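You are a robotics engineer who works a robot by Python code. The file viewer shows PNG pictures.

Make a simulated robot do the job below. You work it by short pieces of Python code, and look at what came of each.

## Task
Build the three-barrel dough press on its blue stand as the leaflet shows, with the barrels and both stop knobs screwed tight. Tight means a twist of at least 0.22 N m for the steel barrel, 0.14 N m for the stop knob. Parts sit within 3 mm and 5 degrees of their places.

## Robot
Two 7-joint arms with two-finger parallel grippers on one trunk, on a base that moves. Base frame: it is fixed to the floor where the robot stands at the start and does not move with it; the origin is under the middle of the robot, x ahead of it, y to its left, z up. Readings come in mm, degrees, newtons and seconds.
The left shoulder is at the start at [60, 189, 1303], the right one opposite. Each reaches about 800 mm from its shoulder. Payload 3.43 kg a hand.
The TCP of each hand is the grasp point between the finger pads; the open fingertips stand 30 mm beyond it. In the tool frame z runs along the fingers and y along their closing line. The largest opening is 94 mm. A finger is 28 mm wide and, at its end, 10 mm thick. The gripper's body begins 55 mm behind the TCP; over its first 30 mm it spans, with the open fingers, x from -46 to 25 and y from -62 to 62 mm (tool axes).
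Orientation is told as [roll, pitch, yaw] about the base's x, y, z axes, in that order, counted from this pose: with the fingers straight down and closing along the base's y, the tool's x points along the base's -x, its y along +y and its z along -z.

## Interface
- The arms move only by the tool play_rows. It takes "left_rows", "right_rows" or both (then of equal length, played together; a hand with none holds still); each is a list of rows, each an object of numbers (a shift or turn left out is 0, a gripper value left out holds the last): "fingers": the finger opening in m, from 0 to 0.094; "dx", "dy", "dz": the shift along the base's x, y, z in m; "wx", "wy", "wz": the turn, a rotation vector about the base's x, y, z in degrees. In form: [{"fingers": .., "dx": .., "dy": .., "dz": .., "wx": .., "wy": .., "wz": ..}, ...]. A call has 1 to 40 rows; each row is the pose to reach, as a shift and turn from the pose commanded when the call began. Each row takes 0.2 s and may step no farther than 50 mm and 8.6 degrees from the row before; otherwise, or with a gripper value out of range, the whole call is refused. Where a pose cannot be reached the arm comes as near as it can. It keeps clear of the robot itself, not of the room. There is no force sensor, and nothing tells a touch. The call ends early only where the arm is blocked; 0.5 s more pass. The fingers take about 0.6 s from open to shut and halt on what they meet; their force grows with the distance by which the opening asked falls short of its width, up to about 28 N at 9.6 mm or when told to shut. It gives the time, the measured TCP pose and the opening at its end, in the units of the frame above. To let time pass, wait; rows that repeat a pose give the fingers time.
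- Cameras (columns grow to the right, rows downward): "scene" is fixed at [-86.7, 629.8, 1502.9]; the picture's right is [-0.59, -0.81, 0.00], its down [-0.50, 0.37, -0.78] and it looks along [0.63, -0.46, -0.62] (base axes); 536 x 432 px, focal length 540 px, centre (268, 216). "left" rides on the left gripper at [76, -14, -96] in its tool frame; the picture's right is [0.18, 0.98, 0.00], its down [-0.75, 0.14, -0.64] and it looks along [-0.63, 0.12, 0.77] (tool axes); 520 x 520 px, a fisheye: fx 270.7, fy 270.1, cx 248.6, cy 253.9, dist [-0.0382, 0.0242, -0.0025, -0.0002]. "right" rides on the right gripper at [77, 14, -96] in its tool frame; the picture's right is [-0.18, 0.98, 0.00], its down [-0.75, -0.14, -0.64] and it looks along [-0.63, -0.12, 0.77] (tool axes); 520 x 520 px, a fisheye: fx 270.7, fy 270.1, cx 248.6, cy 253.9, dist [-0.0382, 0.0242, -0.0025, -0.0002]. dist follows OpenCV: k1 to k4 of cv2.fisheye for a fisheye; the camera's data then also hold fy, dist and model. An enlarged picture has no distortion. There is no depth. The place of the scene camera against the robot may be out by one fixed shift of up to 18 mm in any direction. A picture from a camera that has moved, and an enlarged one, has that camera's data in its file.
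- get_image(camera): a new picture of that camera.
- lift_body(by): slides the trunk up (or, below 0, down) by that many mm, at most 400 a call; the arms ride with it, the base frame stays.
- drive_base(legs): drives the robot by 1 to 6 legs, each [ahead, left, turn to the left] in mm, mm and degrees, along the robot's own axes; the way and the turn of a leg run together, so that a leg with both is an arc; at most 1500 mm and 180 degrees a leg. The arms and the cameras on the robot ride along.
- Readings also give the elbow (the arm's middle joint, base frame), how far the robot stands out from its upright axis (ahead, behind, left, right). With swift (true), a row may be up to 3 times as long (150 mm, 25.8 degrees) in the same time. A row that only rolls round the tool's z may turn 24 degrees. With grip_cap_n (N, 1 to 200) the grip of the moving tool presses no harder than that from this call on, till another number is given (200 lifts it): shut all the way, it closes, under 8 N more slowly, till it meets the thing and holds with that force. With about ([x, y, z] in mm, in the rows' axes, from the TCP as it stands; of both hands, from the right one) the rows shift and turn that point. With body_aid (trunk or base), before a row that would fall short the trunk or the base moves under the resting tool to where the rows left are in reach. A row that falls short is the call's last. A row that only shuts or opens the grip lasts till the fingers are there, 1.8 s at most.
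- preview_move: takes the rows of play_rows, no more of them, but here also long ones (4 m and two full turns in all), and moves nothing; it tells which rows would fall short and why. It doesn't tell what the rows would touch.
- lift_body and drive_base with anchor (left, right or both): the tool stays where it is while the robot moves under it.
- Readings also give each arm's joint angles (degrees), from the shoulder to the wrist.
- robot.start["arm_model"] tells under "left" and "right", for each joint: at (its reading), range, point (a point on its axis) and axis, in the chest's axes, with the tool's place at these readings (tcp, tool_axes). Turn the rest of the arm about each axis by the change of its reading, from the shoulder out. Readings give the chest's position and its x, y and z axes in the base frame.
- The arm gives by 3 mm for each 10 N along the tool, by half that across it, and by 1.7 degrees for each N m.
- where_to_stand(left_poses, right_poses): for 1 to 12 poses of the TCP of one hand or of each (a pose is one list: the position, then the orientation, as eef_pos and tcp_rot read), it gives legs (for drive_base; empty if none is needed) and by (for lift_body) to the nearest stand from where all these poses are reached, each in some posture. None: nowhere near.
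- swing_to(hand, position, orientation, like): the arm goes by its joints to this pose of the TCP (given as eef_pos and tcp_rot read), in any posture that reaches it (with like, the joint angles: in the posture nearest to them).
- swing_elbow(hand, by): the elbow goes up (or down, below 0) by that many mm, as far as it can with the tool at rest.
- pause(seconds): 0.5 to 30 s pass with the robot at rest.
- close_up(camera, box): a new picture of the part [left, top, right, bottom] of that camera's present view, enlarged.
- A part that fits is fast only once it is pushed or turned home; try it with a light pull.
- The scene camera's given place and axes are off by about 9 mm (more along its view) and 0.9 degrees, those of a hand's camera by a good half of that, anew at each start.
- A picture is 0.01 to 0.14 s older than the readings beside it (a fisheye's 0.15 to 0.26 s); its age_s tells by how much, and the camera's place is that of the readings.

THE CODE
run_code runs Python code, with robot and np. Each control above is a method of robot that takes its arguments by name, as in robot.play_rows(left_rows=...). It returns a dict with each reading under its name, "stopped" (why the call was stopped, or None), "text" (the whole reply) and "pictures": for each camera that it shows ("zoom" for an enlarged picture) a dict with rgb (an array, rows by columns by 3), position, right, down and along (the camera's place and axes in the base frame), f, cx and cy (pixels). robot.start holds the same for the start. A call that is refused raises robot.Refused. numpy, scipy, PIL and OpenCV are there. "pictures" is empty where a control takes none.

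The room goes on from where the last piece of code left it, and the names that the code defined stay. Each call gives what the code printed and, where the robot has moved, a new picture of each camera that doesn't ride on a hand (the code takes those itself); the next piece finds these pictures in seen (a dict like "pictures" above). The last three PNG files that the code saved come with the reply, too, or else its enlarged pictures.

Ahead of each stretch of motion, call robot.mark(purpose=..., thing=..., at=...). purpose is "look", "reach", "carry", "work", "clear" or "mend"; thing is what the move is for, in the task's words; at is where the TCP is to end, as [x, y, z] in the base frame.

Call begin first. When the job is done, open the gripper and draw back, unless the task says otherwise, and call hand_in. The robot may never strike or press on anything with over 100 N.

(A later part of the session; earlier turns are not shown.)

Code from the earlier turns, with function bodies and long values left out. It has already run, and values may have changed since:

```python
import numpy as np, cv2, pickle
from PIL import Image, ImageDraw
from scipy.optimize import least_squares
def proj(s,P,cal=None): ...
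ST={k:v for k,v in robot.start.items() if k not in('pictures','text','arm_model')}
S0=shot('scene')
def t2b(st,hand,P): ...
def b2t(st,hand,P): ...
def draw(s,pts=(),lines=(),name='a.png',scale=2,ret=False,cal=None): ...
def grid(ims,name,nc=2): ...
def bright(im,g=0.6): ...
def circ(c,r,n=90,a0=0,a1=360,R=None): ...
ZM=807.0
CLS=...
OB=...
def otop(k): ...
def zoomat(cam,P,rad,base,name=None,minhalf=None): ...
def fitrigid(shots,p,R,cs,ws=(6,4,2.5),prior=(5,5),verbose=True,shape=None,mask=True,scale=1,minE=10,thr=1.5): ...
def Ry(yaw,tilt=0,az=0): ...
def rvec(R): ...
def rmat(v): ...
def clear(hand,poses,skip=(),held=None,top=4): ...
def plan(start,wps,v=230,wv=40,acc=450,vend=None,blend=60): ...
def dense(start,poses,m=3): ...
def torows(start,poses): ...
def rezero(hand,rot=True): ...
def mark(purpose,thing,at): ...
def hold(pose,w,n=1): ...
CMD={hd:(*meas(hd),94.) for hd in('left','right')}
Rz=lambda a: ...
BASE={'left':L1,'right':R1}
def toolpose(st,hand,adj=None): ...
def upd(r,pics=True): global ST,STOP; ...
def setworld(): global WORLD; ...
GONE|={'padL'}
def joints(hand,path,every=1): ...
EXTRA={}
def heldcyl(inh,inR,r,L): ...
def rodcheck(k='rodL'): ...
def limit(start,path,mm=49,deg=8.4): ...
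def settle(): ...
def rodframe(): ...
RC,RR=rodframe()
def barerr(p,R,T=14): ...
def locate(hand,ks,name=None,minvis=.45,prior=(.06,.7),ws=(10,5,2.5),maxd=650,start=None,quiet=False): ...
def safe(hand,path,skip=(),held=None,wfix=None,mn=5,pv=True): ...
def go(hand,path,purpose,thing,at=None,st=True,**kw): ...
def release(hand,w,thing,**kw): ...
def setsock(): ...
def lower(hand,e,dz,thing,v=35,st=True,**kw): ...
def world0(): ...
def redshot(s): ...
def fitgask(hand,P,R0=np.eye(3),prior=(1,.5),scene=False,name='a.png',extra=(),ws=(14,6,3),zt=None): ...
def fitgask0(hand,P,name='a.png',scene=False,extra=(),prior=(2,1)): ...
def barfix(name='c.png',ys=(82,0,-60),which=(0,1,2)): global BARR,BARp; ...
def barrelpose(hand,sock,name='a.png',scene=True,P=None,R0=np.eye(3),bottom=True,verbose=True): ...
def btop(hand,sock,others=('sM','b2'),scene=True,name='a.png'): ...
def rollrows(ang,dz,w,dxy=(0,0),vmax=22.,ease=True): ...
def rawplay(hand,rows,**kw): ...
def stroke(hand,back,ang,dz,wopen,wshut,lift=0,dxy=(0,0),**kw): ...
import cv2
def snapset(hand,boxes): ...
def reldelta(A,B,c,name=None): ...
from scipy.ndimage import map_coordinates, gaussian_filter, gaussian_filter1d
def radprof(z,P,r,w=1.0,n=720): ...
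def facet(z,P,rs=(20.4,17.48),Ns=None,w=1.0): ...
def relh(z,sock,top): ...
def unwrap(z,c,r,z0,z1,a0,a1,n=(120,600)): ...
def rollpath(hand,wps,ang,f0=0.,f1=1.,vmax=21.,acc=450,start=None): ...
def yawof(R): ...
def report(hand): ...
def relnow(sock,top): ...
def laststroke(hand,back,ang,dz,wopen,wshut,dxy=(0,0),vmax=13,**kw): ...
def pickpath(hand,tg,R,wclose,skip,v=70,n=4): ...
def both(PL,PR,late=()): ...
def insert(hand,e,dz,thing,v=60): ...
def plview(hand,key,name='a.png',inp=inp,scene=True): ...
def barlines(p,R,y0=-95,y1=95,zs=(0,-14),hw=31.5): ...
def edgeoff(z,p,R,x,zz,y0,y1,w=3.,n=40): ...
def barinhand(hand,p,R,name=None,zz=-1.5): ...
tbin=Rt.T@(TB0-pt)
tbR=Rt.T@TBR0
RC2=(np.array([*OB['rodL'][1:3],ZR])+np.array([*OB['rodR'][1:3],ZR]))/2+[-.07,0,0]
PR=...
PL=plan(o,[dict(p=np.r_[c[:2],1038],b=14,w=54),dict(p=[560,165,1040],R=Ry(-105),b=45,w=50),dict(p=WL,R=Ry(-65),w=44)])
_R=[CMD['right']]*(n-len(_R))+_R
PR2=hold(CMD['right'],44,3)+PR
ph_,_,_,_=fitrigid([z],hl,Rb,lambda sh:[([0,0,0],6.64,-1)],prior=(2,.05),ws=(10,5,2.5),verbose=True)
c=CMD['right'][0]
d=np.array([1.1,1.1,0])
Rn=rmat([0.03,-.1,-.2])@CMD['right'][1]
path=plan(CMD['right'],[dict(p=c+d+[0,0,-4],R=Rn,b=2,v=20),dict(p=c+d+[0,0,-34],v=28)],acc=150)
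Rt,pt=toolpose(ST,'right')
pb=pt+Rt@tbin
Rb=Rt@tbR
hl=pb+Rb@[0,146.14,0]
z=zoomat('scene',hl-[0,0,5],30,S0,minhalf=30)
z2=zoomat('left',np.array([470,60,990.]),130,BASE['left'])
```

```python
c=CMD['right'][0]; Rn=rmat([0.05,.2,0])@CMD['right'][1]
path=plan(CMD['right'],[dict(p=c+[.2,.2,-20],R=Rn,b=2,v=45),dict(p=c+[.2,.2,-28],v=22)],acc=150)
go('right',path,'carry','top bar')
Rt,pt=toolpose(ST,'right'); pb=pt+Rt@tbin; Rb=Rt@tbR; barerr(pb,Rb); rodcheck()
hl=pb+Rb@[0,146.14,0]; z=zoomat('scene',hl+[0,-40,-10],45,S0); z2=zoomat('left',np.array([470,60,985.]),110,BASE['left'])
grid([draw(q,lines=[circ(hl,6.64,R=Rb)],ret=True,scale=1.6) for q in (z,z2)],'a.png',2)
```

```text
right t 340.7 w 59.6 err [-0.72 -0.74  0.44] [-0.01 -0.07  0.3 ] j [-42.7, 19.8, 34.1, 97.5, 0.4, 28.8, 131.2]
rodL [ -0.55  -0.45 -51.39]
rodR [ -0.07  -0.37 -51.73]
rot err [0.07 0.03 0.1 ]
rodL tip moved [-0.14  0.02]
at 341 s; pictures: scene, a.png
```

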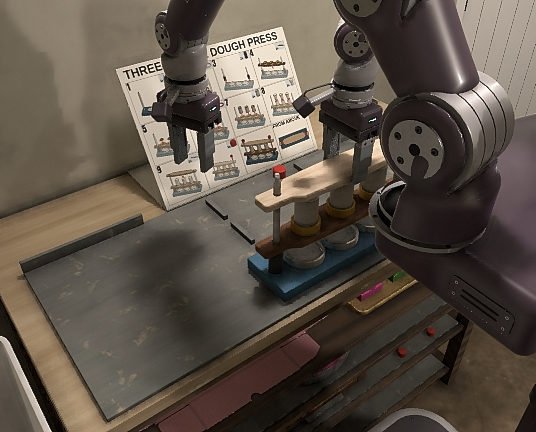

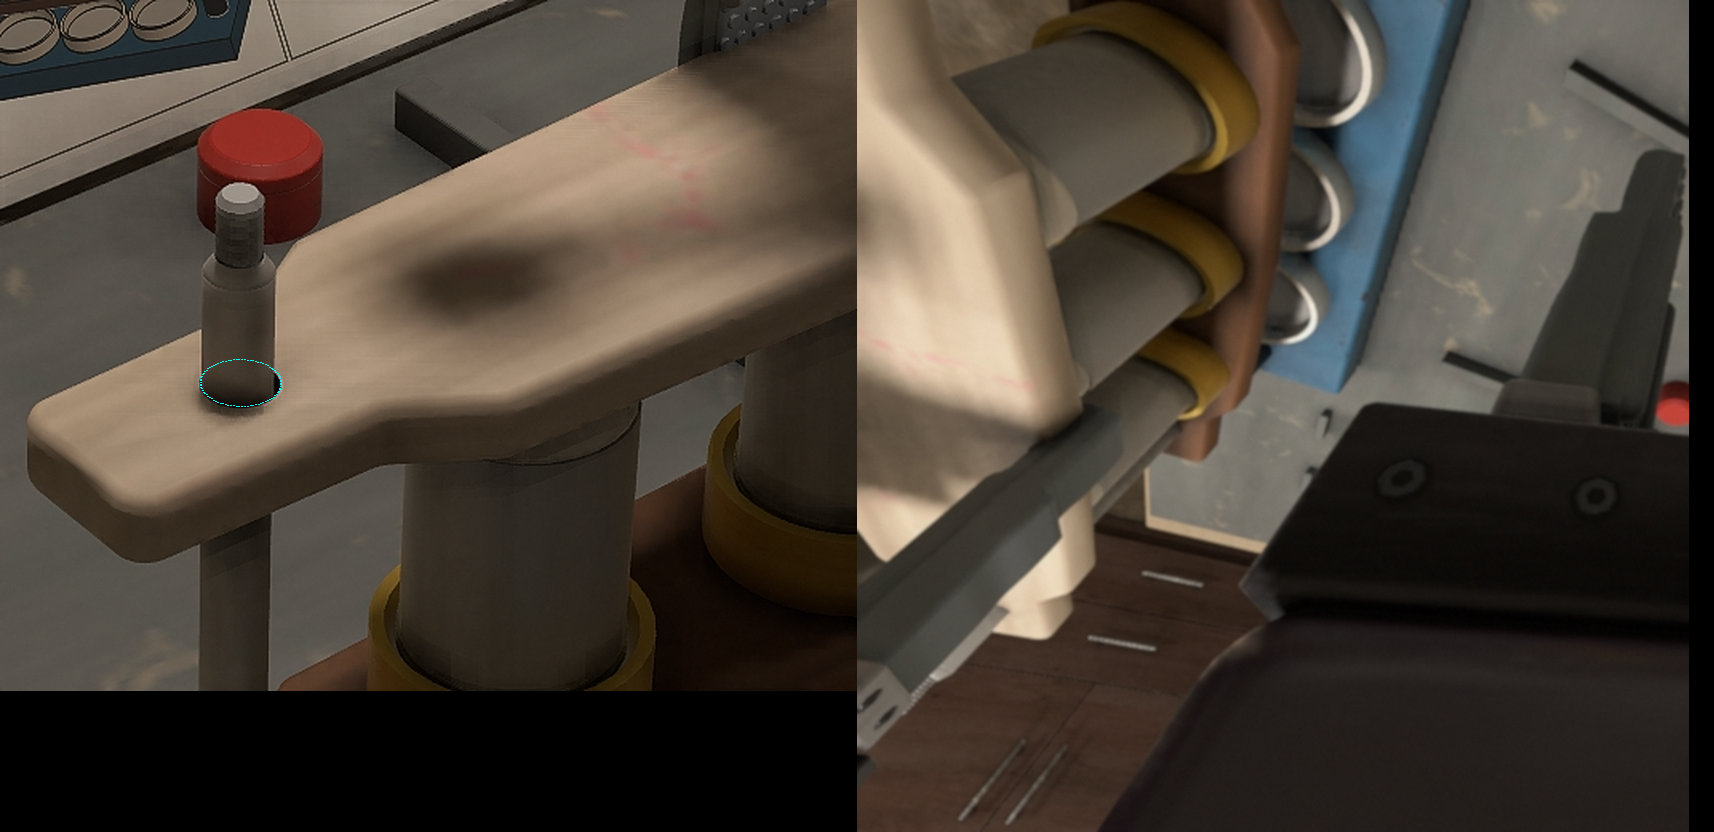

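```python
EXTRA['TB']=('b',np.array([470.3,58.3,991.]),RR,np.array([33,180,7])); setworld()
tgk1=np.array([*OB['k1'][1:3],ZM+35]); tgk2=np.array([*OB['k2'][1:3],ZM+35])
for tilt in (0,.6,1,1.5,2,3):
    R=Ry(10,tilt,-19.8); P=plan(CMD['left'],[dict(p=tgk1+[-10,10,80],R=R,b=30),dict(p=tgk1)])
    print(tilt,robot.preview_move(left_rows=torows(CMD['left'],P))['text'][:420])
print(ST['chest position'])
z=zoomat('scene',otop('k1')-[0,0,10],22,S0,minhalf=22); k=otop('k1')
grid([draw(z,lines=[circ(k,11.9),circ(k-[0,0,3],15),circ(k-[0,0,20.8],15)],ret=True,scale=1.6),Image.fromarray(z['rgb']).resize((858,691),Image.LANCZOS)],'a.png',2)
```

```text
0 left hand would fall short: row 9, 10, 11, 12, 13, 14 (row 9: the arm would meet the other arm; short by 9.0 mm and 3.0 degrees; no clear posture reaches the last pose from here; it does with the base 0.0 mm ahead and -100.0 to the left and the trunk moved by -150.0; with body_aid the robot looks for a place from which the rows are in reach)
0.6 left hand would fall short: row 9, 10, 11, 12, 13, 14 (row 9: the arm would meet the other arm; short by 8.0 mm and 2.0 degrees; no clear posture reaches the last pose from here; it does with the base 0.0 mm ahead and -100.0 to the left and the trunk moved by -150.0; with body_aid the robot looks for a place from which the rows are in reach)
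1 left hand would fall short: row 9, 10, 11, 12, 13, 14 (row 9: the arm would meet the other arm; short by 7.0 mm and 2.0 degrees; no clear posture reaches the last pose from here; it does with the base 0.0 mm ahead and -100.0 to the left and the trunk moved by -150.0; with body_aid the robot looks for a place from which the rows are in reach)
1.5 left hand would fall short: row 9, 10, 11, 12, 13, 14 (row 9: the arm would meet the other arm; short by 7.0 mm and 2.0 degrees; no clear posture reaches the last pose from here; it does with the base 0.0 mm ahead and -100.0 to the left and the trunk moved by -150.0; with body_aid the robot looks for a place from which the rows are in reach)
2 left hand would fall short: row 9, 10, 11, 12, 13, 14 (row 9: the arm would meet the other arm; short by 6.0 mm and 2.0 degrees; no clear posture reaches the last pose from here; it does with the base 0.0 mm ahead and -100.0 to the left and the trunk moved by -150.0; with body_aid the robot looks for a place from which the rows are in reach)
3 left hand would fall short: row 9, 10, 11, 12, 13, 14 (row 9: the arm would meet the other arm; short by 4.0 mm and 1.0 degrees; no clear posture reaches the last pose from here; it does with the base 0.0 mm ahead and -100.0 to the left and the trunk moved by -150.0; it does with the tool turned by [-30.0, -5.0, -1.0] degrees about the base axes; with body_aid the robot looks for a place from which the rows are in re
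[146.4, 2.2, 1223.5]
at 341 s; pictures: scene, a.png
```

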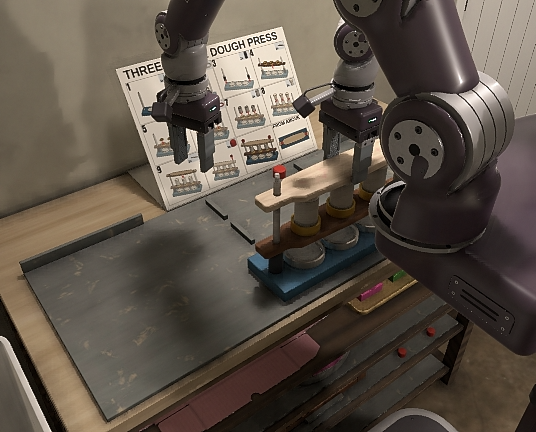

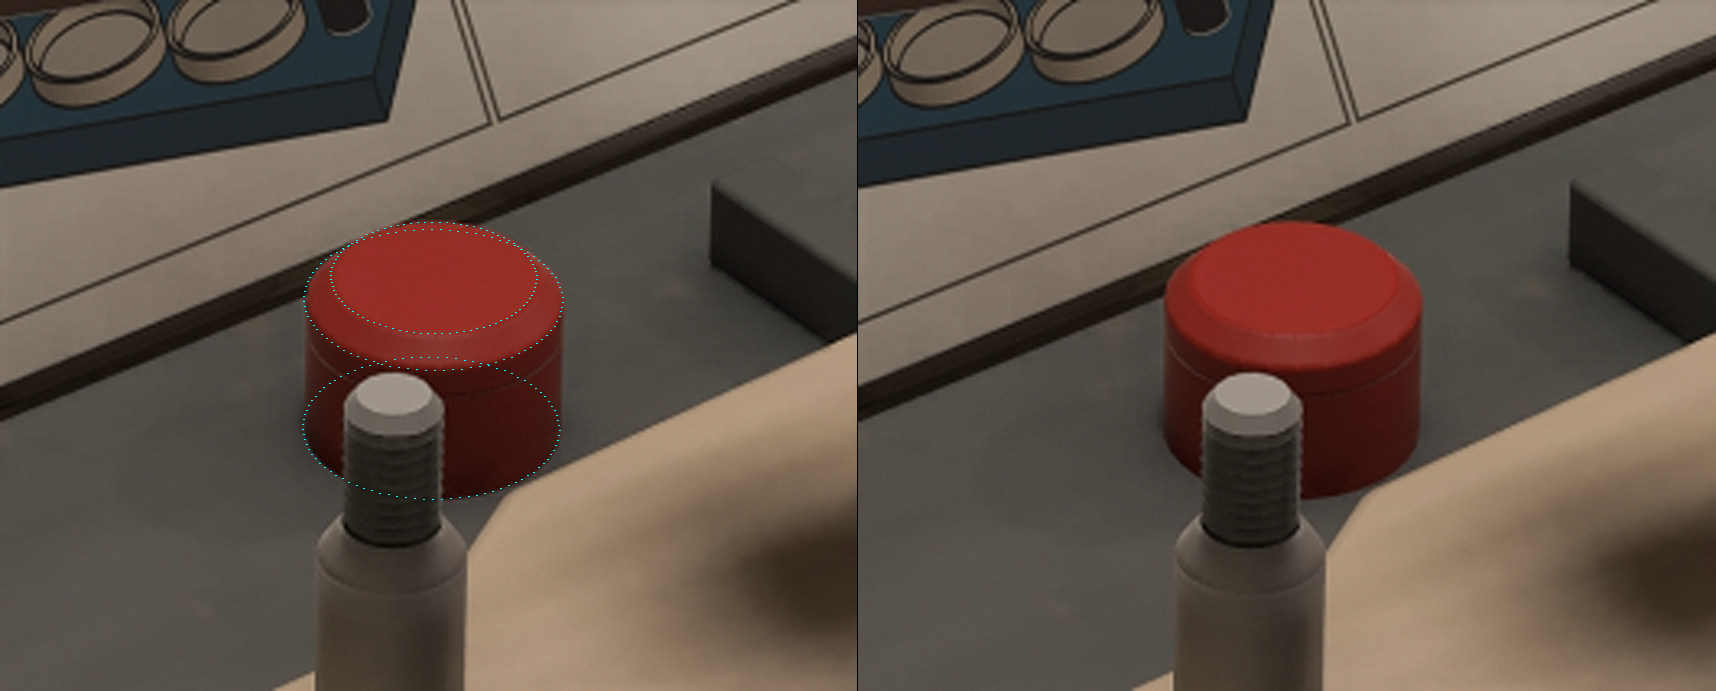

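```python
rezero('right',rot=False); rezero('left',rot=False)
c=CMD['right'][0]; oR=(c,CMD['right'][1],76.); print(yawof(CMD['right'][1]),rvec(CMD['right'][1]@Ry(yawof(CMD['right'][1])).T))
Rk2=Ry(60)
PR=plan(oR,[dict(p=c+[0,0,40],b=14,w=76),dict(p=[570,10,1056],R=Ry(-60),b=50,w=70),dict(p=[600,-200,1020],R=Ry(0),b=80,w=55),dict(p=tgk2+[0,12,90],R=Ry(55),b=35,w=44),dict(p=tgk2+[0,0,30],R=Rk2,w=44)],wv=41)
safe('right',[oR]+PR,mn=1,wfix=44,pv=False); joints('right',PR,4)
_R=limit(CMD['right'],PR); print(len(_R))
for tilt in (0,.6,1,1.5,2,3):
    R=Ry(10,tilt,-19.8); P=plan(CMD['left'],[dict(p=tgk1+[-14,14,95],R=R,b=40),dict(p=tgk1+[0,0,30])]); _L=limit(CMD['left'],P)
    _L=[CMD['left']]*(len(_R)-len(_L))+_L+[(tgk1+[0,0,15],R,44),(tgk1,R,44)]
    print(tilt,robot.preview_move(left_rows=torows(CMD['left'],_L),right_rows=torows(CMD['right'],_R+[_R[-1]]*2))['text'][:420])
```

```text
-89.10441107142645 [-0.08  0.46 -0.  ]
24 rows [(-5.8, ('TB', 'fing'), 0), (5.9, ('B2', 'fing'), 0), (15.4, ('BM', 'fing'), 0), (15.7, ('k2', 'fing'), 24)]
Traceback (most recent call last):
  File "code150", line 5, in <module>
    safe('right',[oR]+PR,mn=1,wfix=44,pv=False); joints('right',PR,4)
    ~~~~^^^^^^^^^^^^^^^^^^^^^^^^^^^^^^^^^^^^^^^
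  File "code68", line 34, in safe
    c=clear(hand,D,skip,held,4); print(len(path),'rows',[(d,k,round(i/3)) for d,k,i in c]); assert c[0][0]>=mn,'too close'
                                                                                                   ^^^^^^^^^^^
AssertionError: too close
at 341 s; pictures: none, as the robot has not moved
```

```python
print(clear('right',dense(oR,PR),(),None,5)); joints('right',PR,4)
_R=limit(CMD['right'],PR); print(len(_R))
for tilt in (0,.6,1,1.5,2,3):
    R=Ry(10,tilt,-19.8); P=plan(CMD['left'],[dict(p=tgk1+[-14,14,95],R=R,b=40),dict(p=tgk1+[0,0,30])]); _L=limit(CMD['left'],P)
    _L=[CMD['left']]*(len(_R)-len(_L))+_L+[(tgk1+[0,0,15],R,44),(tgk1,R,44)]
    print(tilt,robot.preview_move(left_rows=torows(CMD['left'],_L),right_rows=torows(CMD['right'],_R+[_R[-1]]*2))['text'][:420])
```

```text
[(4.8, ('TB', 'fing'), 0), (15.7, ('k2', 'fing'), 68), (16.5, ('B2', 'fing'), 0), (23.9, ('BM', 'fing'), 0), (35.0, ('mat', 'fing'), 68)]
(0, [-43, 19, 34, 98, 1, 30, 131], 0.0)
(4, [-31, 21, 29, 91, 0, 39, 98], 0.0)
(8, [-16, 22, 30, 92, 0, 37, 51], 0.0)
(12, [0, 25, 30, 92, 0, 33, 3], 0.0)
(16, [16, 34, 30, 85, 0, 31, -44], 0.0)
(20, [27, 50, 28, 71, 0, 31, -84], 0.0)
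(22, [28, 56, 28, 66, 0, 30, -88], 0.0)
23
0 left hand would fall short: row 23, 24, 25 (row 23: joint 6 at its end (1 is at the shoulder); short by 9.0 mm and 0.0 degrees; no clear posture reaches the last pose from here; it does with the base 0.0 mm ahead and -100.0 to the left and the trunk moved by -150.0; with body_aid the robot looks for a place from which the rows are in reach)
0.6 left hand would fall short: row 25 (row 25: joint 6 at its end (1 is at the shoulder); short by 8.0 mm and 0.0 degrees; no clear posture reaches the last pose from here; it does with the base 0.0 mm ahead and -100.0 to the left and the trunk moved by -150.0; with body_aid the robot looks for a place from which the rows are in reach)
1 left hand would fall short: row 25 (row 25: joint 6 at its end (1 is at the shoulder); short by 8.0 mm and 0.0 degrees; no clear posture reaches the last pose from here; it does with the base 0.0 mm ahead and -100.0 to the left and the trunk moved by -150.0; with body_aid the robot looks for a place from which the rows are in reach)
1.5 every row is in reach
2 every row is in reach
3 every row is in reach
at 341 s; pictures: scene
```

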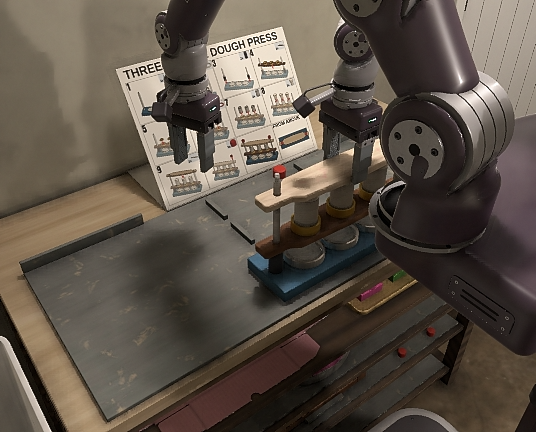

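```python
Rk1=Ry(-19.8,2.5,-19.8)
PL=plan(CMD['left'],[dict(p=tgk1+[-14,14,95],R=Rk1,b=40),dict(p=tgk1+[0,0,30])]); print(clear('left',dense(CMD['left'],PL),(),None,5))
_L=limit(CMD['left'],PL); _R=limit(oR,PR); _L=[CMD['left']]*(len(_R)-len(_L))+_L; print([round(np.linalg.norm((a[0]-b[0])[:2])) for a,b in zip(_L,_R)])
release('right',76,'top bar')
mark('reach','stop knob',tgk1); both(PL,PR,late=('left',))
rodcheck()
CLS['knob']=[(11.9,20.8,1),(14.9,17.8,1)]
zs=[zoomat('left',otop('k1')-[0,0,8],26,BASE['left']),zoomat('right',otop('k2')-[0,0,8],26,BASE['right'])]
grid([draw(z,lines=[circ(otop(k),11.9),circ(otop(k)-[0,0,3],14.9),circ(otop(k)-[0,0,20.8],14.9)],ret=True,scale=1.5) for z,k in zip(zs,('k1','k2'))],'a.png',2)
```

```text
[(15.6, ('k1', 'fing'), 29), (26.2, ('leaflet', 'fing'), 29), (31.0, ('rib3', 'fing'), 29), (34.4, ('mat', 'fing'), 29), (50.9, ('leaflet', 'body'), 29)]
[261, 261, 256, 252, 252, 263, 284, 310, 337, 363, 390, 418, 445, 465, 469, 460, 448, 437, 426, 418, 417, 418, 419]
23 rows, hands apart 252
left t 347.6 w 44.7 err [ 1.05  0.53 -2.22] [ 0.27  0.01 -0.22] j [-19.8, 81.4, 9.2, 35.8, -0.3, 51.1, -0.1]
right t 347.6 w 44.9 err [ 1.91  0.24 -0.31] [0.37 0.34 0.32] j [27.9, 55.3, 28.3, 66.2, 0.4, 30.5, -88.4]
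rodL tip moved [-0.13  0.01]
at 348 s; pictures: scene, a.png
```

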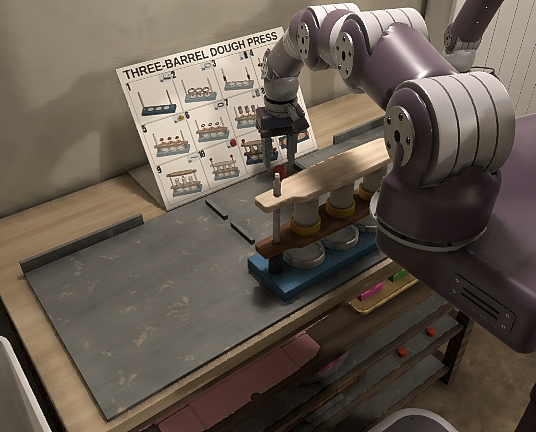

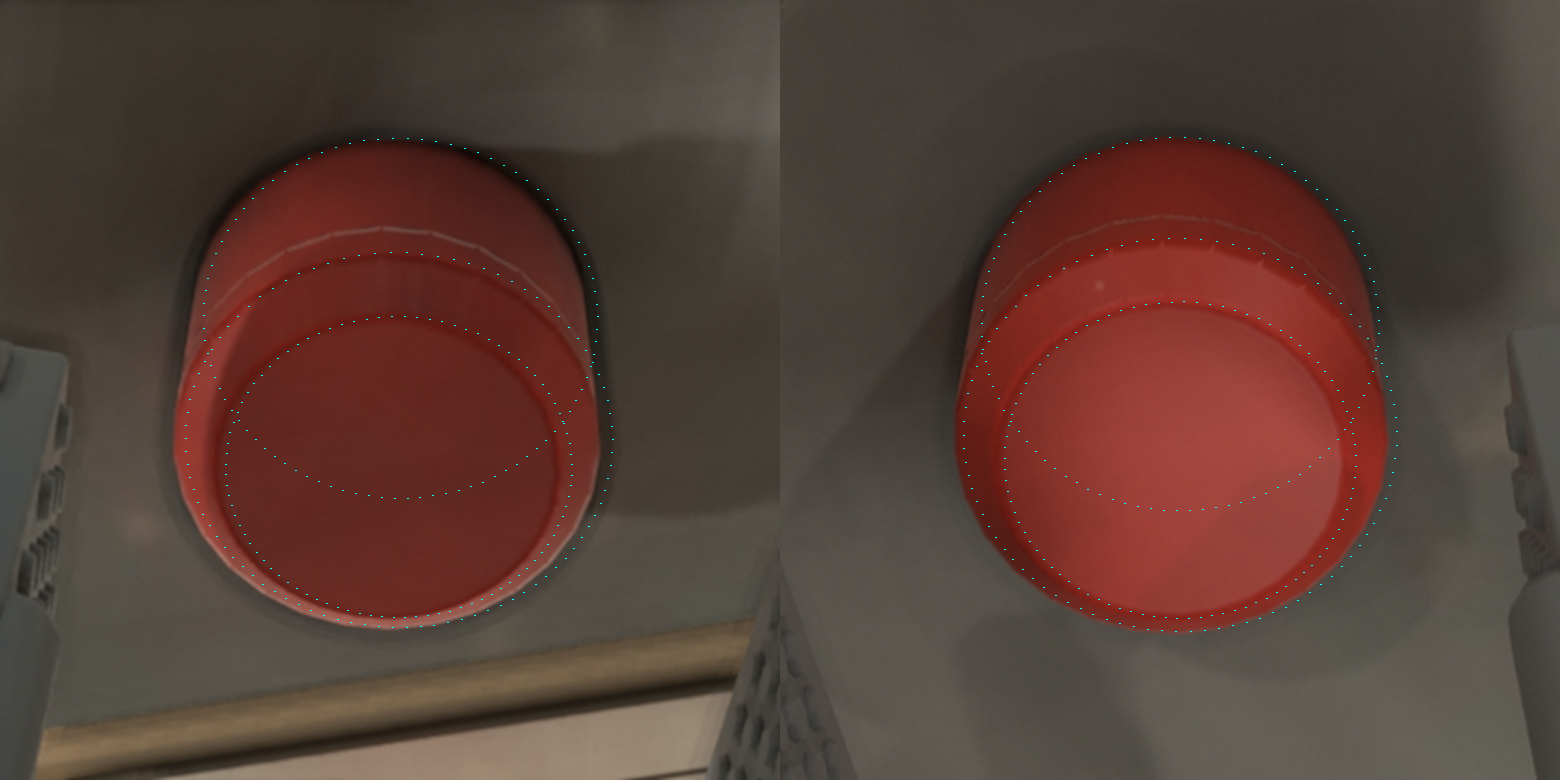

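```python
_th=np.linspace(0,2*np.pi,72,endpoint=False)
KP=np.vstack([np.c_[r*np.cos(_th),r*np.sin(_th),np.full(72,z)] for r,z in((11.9,0),(14.9,-3),(14.9,-20.8))])
def redch(z):
    a=gaussian_filter(z['rgb'].astype(float),(.8,.8,0)); return (a[...,0]-a[...,1])/(a[...,0]+a[...,1]+25)
def hull(z,p,R):
    uv=proj(z,p+KP@R.T); return uv[cv2.convexHull(uv.astype(np.float32),returnPoints=False)[:,0]]
def knobfit(shots,p,R=np.eye(3),prior=(1.5,1.5,1.0,.3),name=None,ws=(22,10,5),verbose=True,extra=None):
    x=np.zeros(5); Ds=[redch(z) for z in shots]; pose=lambda x:(p+x[:3],rmat([x[3],x[4],0])@R)
    for w in ws:
        E=[]
        for z,D in zip(shots,Ds):
            H=hull(z,*pose(x)); Hc=np.vstack([H,H[:1]]); s=np.r_[0,np.cumsum(np.linalg.norm(np.diff(Hc,axis=0),axis=1))]; t=np.linspace(0,s[-1],140,endpoint=False)
            Q=np.c_[np.interp(t,s,Hc[:,0]),np.interp(t,s,Hc[:,1])]; T=np.roll(Q,-1,0)-np.roll(Q,1,0); N=np.c_[T[:,1],-T[:,0]]; N/=np.linalg.norm(N,axis=1)[:,None]
            N*=np.sign(((Q-Q.mean(0))*N).sum(1))[:,None]; u=np.linspace(-w-3,w+3,int(4*w+13))
            I=map_coordinates(D,[Q[:,1,None]+N[:,1,None]*u,Q[:,0,None]+N[:,0,None]*u],order=1,cval=np.nan)
            G=np.nan_to_num(-gaussian_filter1d(I,2,axis=1,order=1)); G[:,:4]=0; G[:,-4:]=0; W=np.clip(G-.6*G.max(1,keepdims=True),0,None)
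            ok=(G.max(1)>.012)&(np.nanmean(I[:,-5:],1)<.25); d=(W*u).sum(1)/np.maximum(W.sum(1),1e-9)
            E.append((Q+N*d[:,None])[ok])
        def rs(x,pr=True):
            out=[]
            for z,e in zip(shots,E):
                uv=proj(z,pose(x)[0]+KP@pose(x)[1].T); a=np.linspace(0,2*np.pi,240,endpoint=False); n=np.c_[np.cos(a),np.sin(a)]
                out.append((e@n.T-(uv@n.T).max(0)).max(1))
            if not pr: return out
            r=np.concatenate(out); sc=max(.6,w/6); r=np.sign(r)*sc*np.sqrt(np.log1p((r/sc)**2))/2.5
            return np.r_[r,x[:3]/np.array(prior[:3]),x[3:]/prior[3]]
        so=least_squares(rs,x,diff_step=None,x_scale=1.); x=so.x
    P,RR_=pose(x)
    if verbose: print('knob',P.round(2),'moved',x.round(2),[(len(r),round(float(np.median(abs(r))),2) if len(r) else None) for r in rs(x,False)],'sd',np.sqrt(np.diag(np.linalg.inv(so.jac.T@so.jac))).round(2))
    if name:
        ims=[]
        for z,e in zip(shots,E):
            im=draw(z,lines=[circ(P,11.9,R=RR_),circ(P-RR_[:,2]*3,14.9,R=RR_),circ(P-RR_[:,2]*20.8,14.9,R=RR_)]+(extra or []),ret=True,scale=1.4); d=ImageDraw.Draw(im)
            for q in e*1.4+.2: d.ellipse([q[0]-1,q[1]-1,q[0]+1,q[1]+1],fill=(255,255,0))
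            ims.append(im)
        grid(ims,name,len(ims))
    return P,RR_
zk=zoomat('scene',otop('k1')-[0,0,10],22,S0,minhalf=22); knobfit([zk],otop('k1'),prior=(1,1,.02,.02),ws=(8,5))
pk1,_=knobfit([zs[0]],otop('k1'),prior=(2,2,.7,.1),name='a.png'); pk2,_=knobfit([zs[1]],otop('k2'),prior=(2,2,.7,.1),name='b.png')
```

```text
knob [733.47  -2.34 830.2 ] moved [-0.27 -0.15 -0.   -0.    0.  ] [(123, 0.29)] sd [0.11 0.1  0.02 0.02 0.02]
knob [733.81  -3.11 829.59] moved [ 0.06 -0.92 -0.61  0.01 -0.  ] [(140, 0.66)] sd [0.15 0.06 0.27 0.1  0.1 ]
knob [ 609.23 -402.47  830.33] moved [ 0.42 -0.46  0.13 -0.01 -0.  ] [(140, 0.23)] sd [0.08 0.09 0.22 0.1  0.1 ]
at 348 s; pictures: a.png, b.png
```

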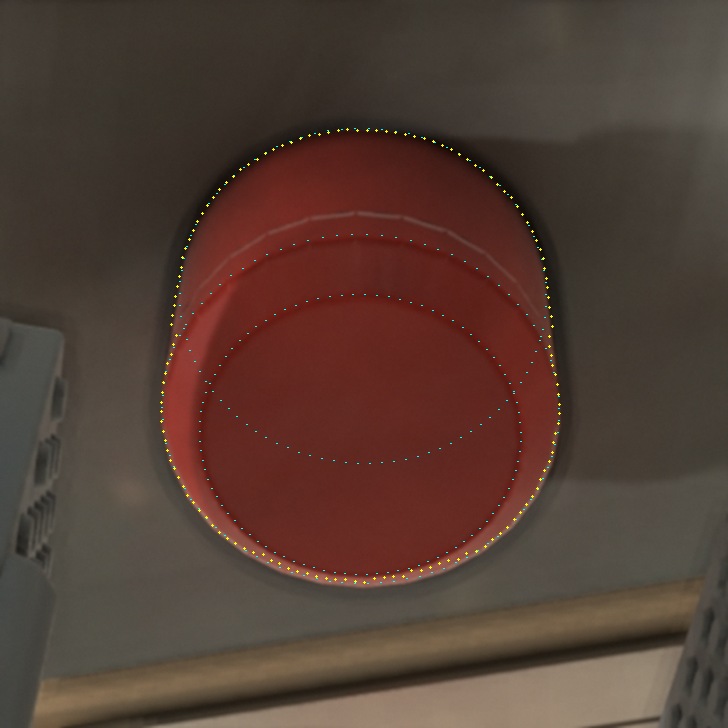

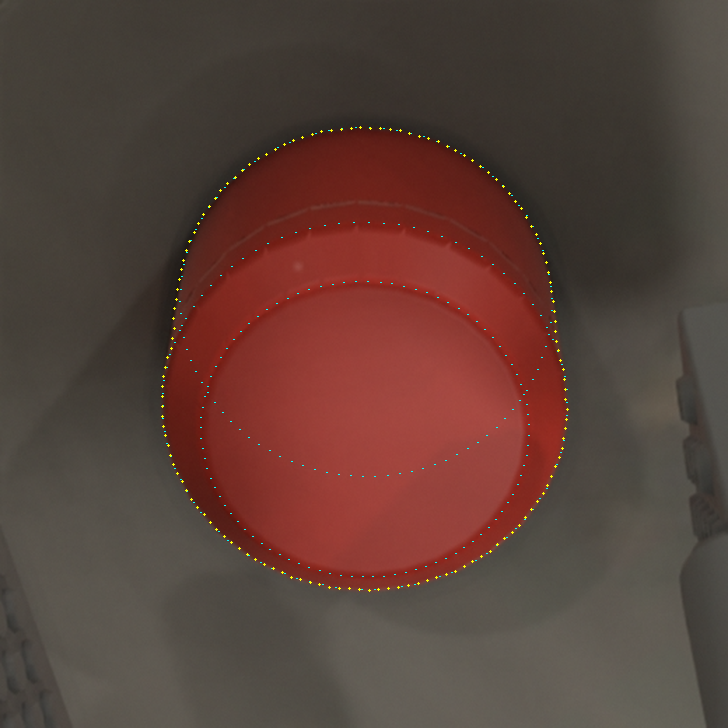

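```python
t1=np.array([733.85,-3.05,ZM+11.5])-Rk1[:,2]*24; t2=np.array([609.2,-402.45,ZM+35.2]); print(t1,t2)
PL=pickpath('left',t1,Rk1,18,('k1',),v=55); PR=pickpath('right',t2,Rk2,18,('k2',),v=55)
print(robot.preview_move(left_rows=torows(CMD['left'],PL))['text'])
mark('reach','stop knob',t1); both(PL,PR)
GONE|={'k1','k2'}; setworld(); KIN={}
for h,t,nm in(('left',t1,'a.png'),('right',t2,'b.png')):
    Rt,pt=toolpose(ST,h); P0=pt+Rt[:,2]*14.5; z=zoomat(h,P0-[0,0,8],24,BASE[h])
    P,R=knobfit([z],P0,prior=(2,2,1,.2),name=nm); KIN[h]=(b2t(ST,h,P),Rt.T@np.array([0,0,1.])); print(h,'in hand',KIN[h],'top z',P[2]-ZM)
```

```text
[732.87  -2.7  844.88] [ 609.2  -402.45  844.6 ]
4 rows [(4.9, ('mat', 'fing'), 4), (12.1, ('leaflet', 'fing'), 4), (13.5, ('rib3', 'fing'), 3), (36.8, ('leaflet', 'body'), 4)]
4 rows [(5.2, ('mat', 'fing'), 4), (25.5, ('rs2', 'fing'), 4), (85.4, ('rs2', 'body'), 4), (90.2, ('mat', 'body'), 4)]
every row is in reach
8 rows, hands apart 418
left t 350.4 w 28.8 err [ 0.44  0.62 -0.6 ] [ 0.11 -0.11  0.3 ] j [-20.0, 86.9, 7.6, 32.2, -0.2, 50.5, 0.5]
right t 350.4 w 28.7 err [-1.19 -0.78 -0.58] [-0.42  0.26 -0.11] j [27.9, 59.9, 28.6, 63.5, -0.8, 28.0, -87.0]
knob [734.06  -2.51 829.06] moved [ 0.13 -0.25 -0.74 -0.   -0.  ] [(88, 0.46)] sd [0.18 0.09 0.27 0.2  0.2 ]
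left in hand (array([-0.17, -0.2 , 15.24]), array([-0.04,  0.  , -1.  ])) top z 19.65949212211126
knob [ 608.54 -402.2   830.03] moved [ 0.6   1.13  0.51 -0.01 -0.  ] [(99, 0.75)] sd [0.14 0.12 0.3  0.19 0.2 ]
right in hand (array([-1.27,  0.05, 13.97]), array([ 0.01,  0.  , -1.  ])) top z 20.63564728398535
at 350 s; pictures: scene, a.png, b.png
```

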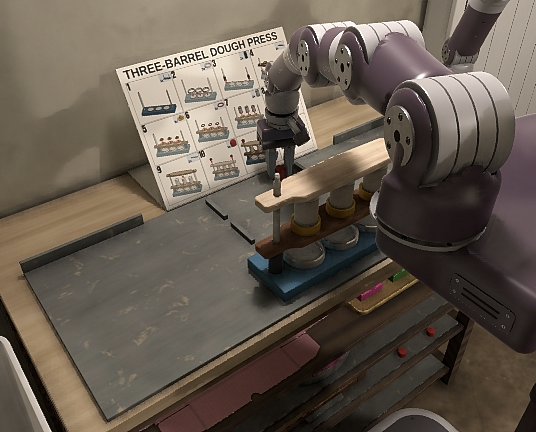

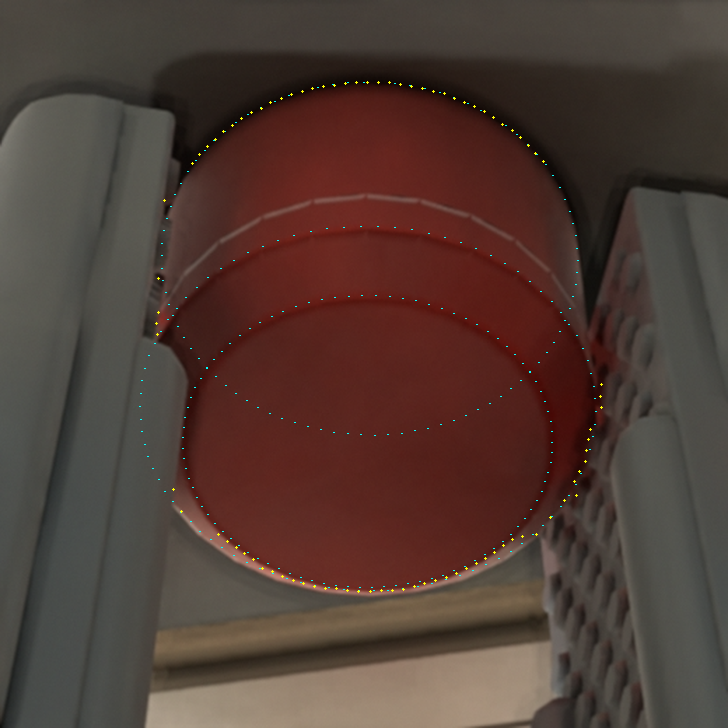

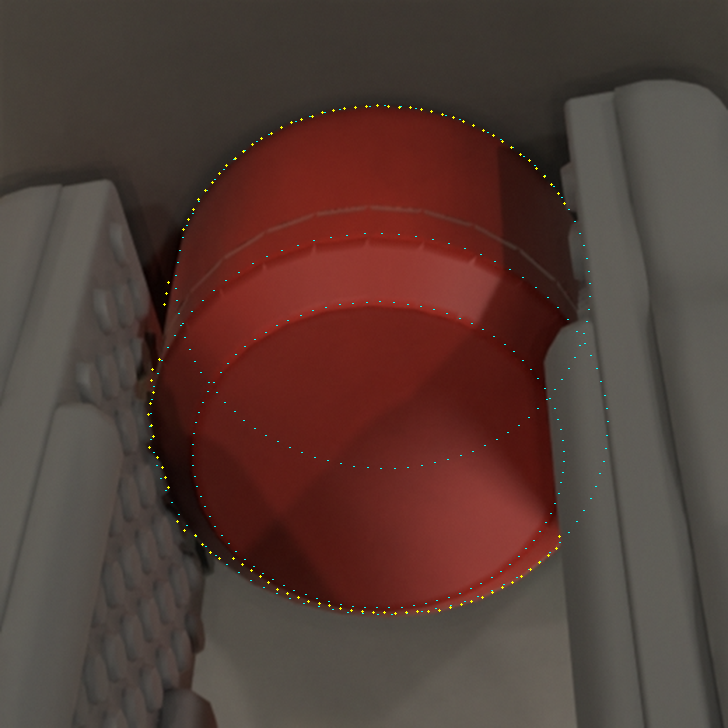

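```python
KIN['left']=(np.array([-.3,-.05,14.8]),KIN['left'][1]); KIN['right']=(np.array([-1.2,.0,14.1]),KIN['right'][1])
rezero('left',rot=True); rezero('right',rot=True)
ROD={'left':'rodL','right':'rodR'}; OB['rodL'][1]-=.12
R0={h:CMD[h][1].copy() for h in ROD}; print({h:(R0[h]@KIN[h][1]).round(4) for h in ROD},[yawof(R0[h]) for h in ROD])
def kpose(h,R,gap): return otop(ROD[h])+[0,0,gap+20.8]-R@KIN[h][0]
aL=168-yawof(R0['left']); aR=186-yawof(R0['right']); RL=Rz(aL)@R0['left']; RRk=Rz(aR)@R0['right']
c=CMD['left'][0]; pL=kpose('left',RL,36)
PL=plan(CMD['left'],[dict(p=c+[-4,1.5,55],R=Rz(4)@R0['left'],b=30),dict(p=[640,70,1030],R=Rz(aL*.42)@R0['left'],b=70),dict(p=[520,175,1122],R=Rz(aL*.85)@R0['left'],b=35),dict(p=pL,R=RL)],wv=41)
c=CMD['right'][0]; pR=kpose('right',RRk,36)
PR=plan(CMD['right'],[dict(p=c+[0,0,55],R=Rz(3)@R0['right'],b=30),dict(p=[560,-280,1040],R=Rz(aR*.45)@R0['right'],b=70),dict(p=[495,-140,1122],R=Rz(aR*.85)@R0['right'],b=35),dict(p=pR,R=RRk)],wv=41)
for h,P in(('left',PL),('right',PR)):
    print(clear(h,dense(CMD[h],P),('mat',),heldcyl(KIN[h][0],np.diag([1,-1,-1.]),15,21),5)); joints(h,P,5)
_L=limit(CMD['left'],PL); _R=limit(CMD['right'],PR); n=max(len(_L),len(_R)); _R=[CMD['right']]*(n-len(_R))+_R; print(len(_L),n)
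print(robot.preview_move(left_rows=torows(CMD['left'],_L),right_rows=torows(CMD['right'],_R))['text'])
```

```text
{'left': array([-0., -0.,  1.]), 'right': array([-0., -0.,  1.])} [np.float64(-19.504639002749244), np.float64(59.885774180489136)]
[(17.2, ('leaflet', 'fing'), 0), (18.5, ('leaflet', 'held'), 0), (26.5, ('rib3', 'fing'), 0), (33.9, ('rib3', 'held'), 0), (35.7, ('rodL', 'held'), 77)]
(0, [-20, 85, 9, 33, 0, 51, 1], 0.0)
(5, [-19, 54, 22, 58, -2, 43, 34], 0.0)
(10, [-16, 35, 26, 76, -4, 42, 74], 0.0)
(15, [-11, 18, 29, 92, -4, 42, 110], 0.0)
(20, [-4, 3, 29, 106, -2, 44, 142], 0.0)
(25, [4, -6, 32, 117, -1, 39, 165], 0.0)
[(36.4, ('rodR', 'held'), 56), (37.4, ('rs2', 'fing'), 0), (40.6, ('rodR', 'fing'), 56), (87.9, ('rs2', 'body'), 0), (125.5, ('rodR', 'body'), 56)]
(0, [27, 59, 28, 65, -1, 29, -87], 0.0)
(5, [21, 33, 31, 87, -1, 29, -111], 0.0)
(10, [8, 11, 31, 105, -1, 33, -139], 0.0)
(15, [-13, -3, 29, 115, 0, 39, -159], 0.0)
(18, [-21, -3, 30, 115, 0, 37, -165], 0.0)
26 26
left hand would fall short: row 24, 25, 26 (row 24: joint 7 at its end (1 is at the shoulder); short by 2.0 mm and 27.0 degrees; another posture of the arm reaches the last pose; with body_aid the robot looks for a place from which the rows are in reach)
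at 350 s; pictures: scene
```

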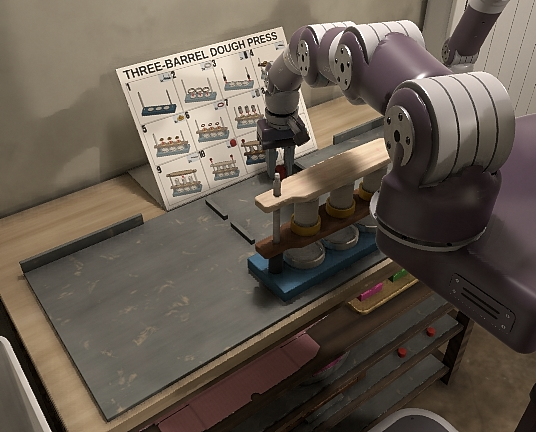

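```python
def rows_of(c,path):
    out=[]; prev=np.zeros(3)
    for p,R,w in path:
        rv=rvec(R@c[1].T); n=np.linalg.norm(rv)
        if n>1e-6: rv=min((rv+k*360*rv/n for k in(-1,0,1)),key=lambda v:np.linalg.norm(v-prev))
        prev=rv; d=(p-c[0])/1000
        out.append(dict(dx=float(d[0]),dy=float(d[1]),dz=float(d[2]),wx=float(rv[0]),wy=float(rv[1]),wz=float(rv[2]),fingers=float(w)/1000))
    return out
def rawboth(rows,**kw):
    r=robot.play_rows(**{h+'_rows':v for h,v in rows.items()},**kw); upd(r)
    for h,v in rows.items():
        L=v[-1]; c=CMD[h]; CMD[h]=(c[0]+1000*np.array([L.get('dx',0),L.get('dy',0),L.get('dz',0)]),rmat([L.get('wx',0),L.get('wy',0),L.get('wz',0)])@c[1],L['fingers']*1000)
    if r['stopped']: print('STOPPED',r['stopped'],r['text']); raise RuntimeError('stopped')
    return r
print([round(q['wz']) for q in torows(CMD['left'],_L)])
rl,rr=rows_of(CMD['left'],_L),rows_of(CMD['right'],_R); print([round(q['wz']) for q in rl])
print(robot.preview_move(left_rows=rl,right_rows=rr)['text'])
```

```text
[1, 3, 8, 17, 25, 33, 41, 50, 58, 66, 74, 83, 91, 99, 107, 116, 124, 132, 140, 149, 157, 165, 173, -179, -174, -172]
[1, 3, 8, 17, 25, 33, 41, 50, 58, 66, 74, 83, 91, 99, 107, 116, 124, 132, 140, 149, 157, 165, 173, 181, 186, 188]
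every row is in reach
at 350 s; pictures: scene
```

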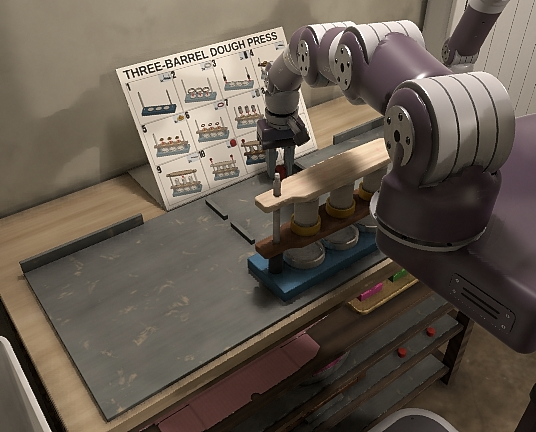

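```python
print([round(np.linalg.norm((a[0]-b[0])[:2])) for a,b in zip(_L,_R)])
mark('carry','stop knob',kpose('left',RL,-5))
rawboth({'left':rl,'right':rr}); settle(); report('left'); report('right'); rodcheck()
ims=[]
for h in ROD:
    z=zoomat(h,otop(ROD[h])+[0,0,12],34,BASE[h]); P=t2b(ST,h,KIN[h][0])
    ims.append(draw(z,lines=[circ(otop(ROD[h]),2.94),circ(otop(ROD[h])-[0,0,17.5],6),circ(otop(ROD[h])-[0,0,38.1],6.64),circ(P-[0,0,20.8],14.9)],ret=True,scale=1.6))
grid(ims,'a.png',2)
```

```text
[420, 420, 423, 428, 433, 439, 445, 451, 457, 455, 444, 435, 426, 418, 409, 400, 390, 378, 366, 355, 343, 329, 315, 302, 294, 292]
left t 357.2 w 28.8 err [-1.04 -0.53  1.24] [-0.01  0.07 -0.43] j [2.7, -6.5, 33.9, 116.2, -0.9, 39.0, 165.5]
right t 357.2 w 28.7 err [0.32 0.4  0.42] [-0.01  0.4   0.  ] j [-20.5, -2.6, 31.5, 114.5, 0.0, 36.5, -165.5]
rodL tip moved [-0.04  0.02]
at 357 s; pictures: scene, a.png
```

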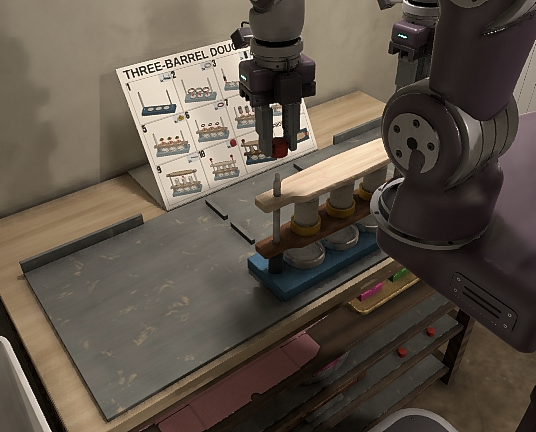

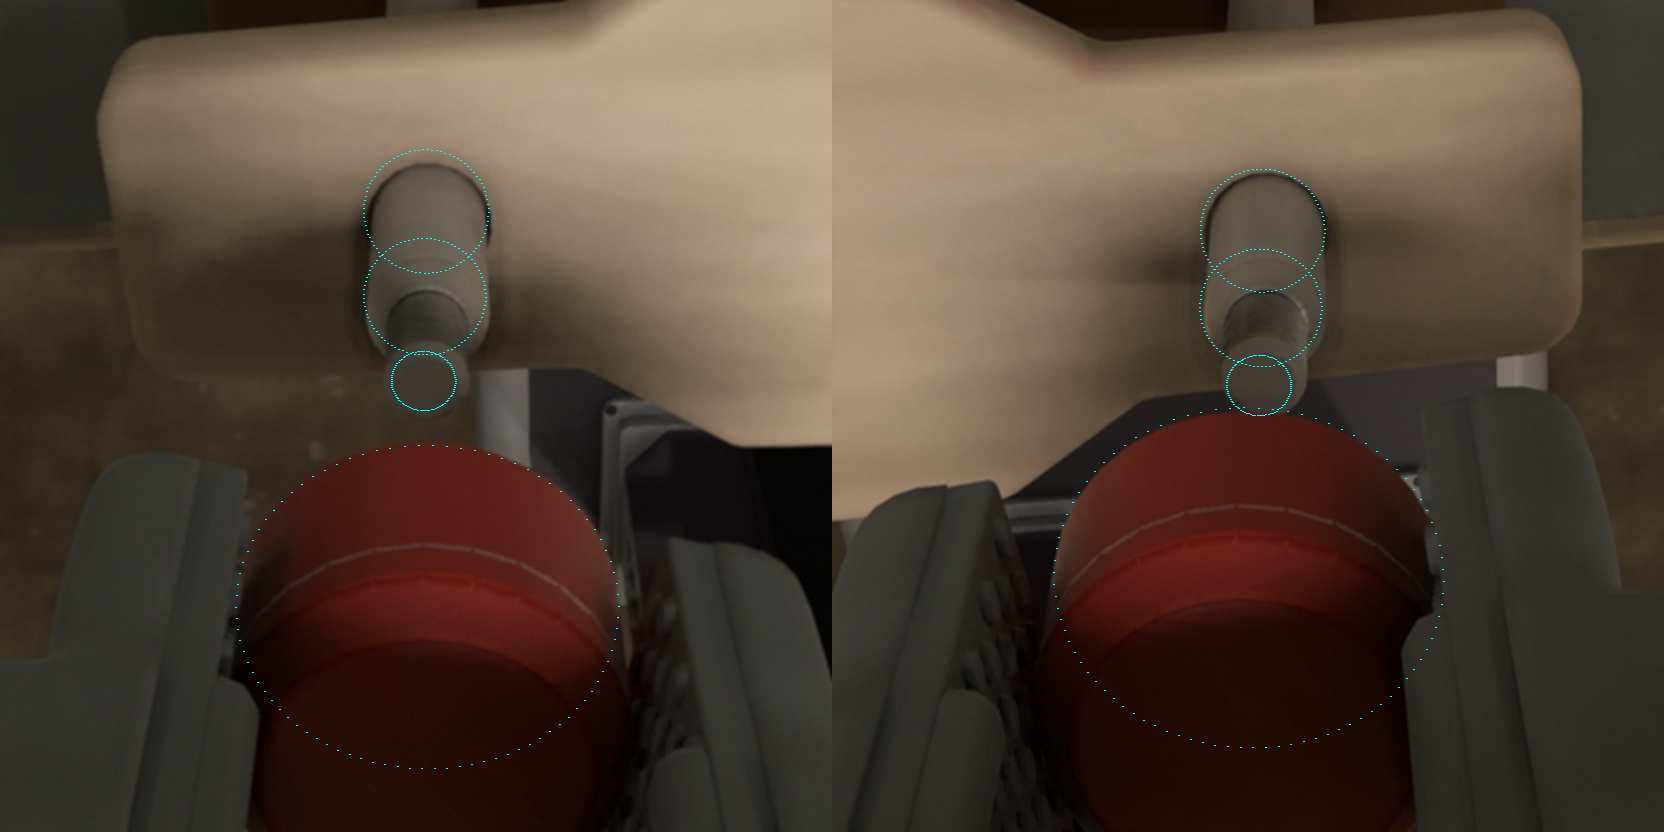

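```python
def rodmodel(k,d=np.zeros(3)):
    t=otop(k)+d; return [circ(t,2.94),circ(t-[0,0,1.3],4),circ(t-[0,0,13.6],3.9),circ(t-[0,0,16.8],6)]
ZT_={}; ims=[]
for h in ROD:
    z=zoomat(h,otop(ROD[h])-[0,0,14],12,BASE[h],minhalf=36); ZT_[h]=z
    im=bright(Image.fromarray(z['rgb']).resize((900,900),Image.LANCZOS),.55); d=ImageDraw.Draw(im)
    for L in rodmodel(ROD[h]):
        for q in (proj(z,L)+.5)*900/520: d.point(tuple(q),fill=(0,255,255))
    ims.append(im)
grid(ims,'a.png',2)
P=t2b(ST,'left',KIN['left'][0]); zsc=zoomat('scene',P-[0,0,35],30,S0,minhalf=34); zh=zoomat('left',P-[0,0,8],24,BASE['left'])
Pk,Rk=knobfit([zh,zsc],P,prior=(1,1,1,.3),name='b.png',extra=rodmodel('rodL')); print(Pk-otop('rodL'),b2t(ST,'left',Pk))
```

```text
knob [ 466.58  204.15 1093.82] moved [ 0.26  0.05 -0.24 -0.01  0.07] [(95, 0.6), (90, 1.2)] sd [0.09 0.09 0.08 0.27 0.29]
[-0.8  -0.47 57.81] [-0.05 -0.16 15.03]
at 357 s; pictures: a.png, b.png
```

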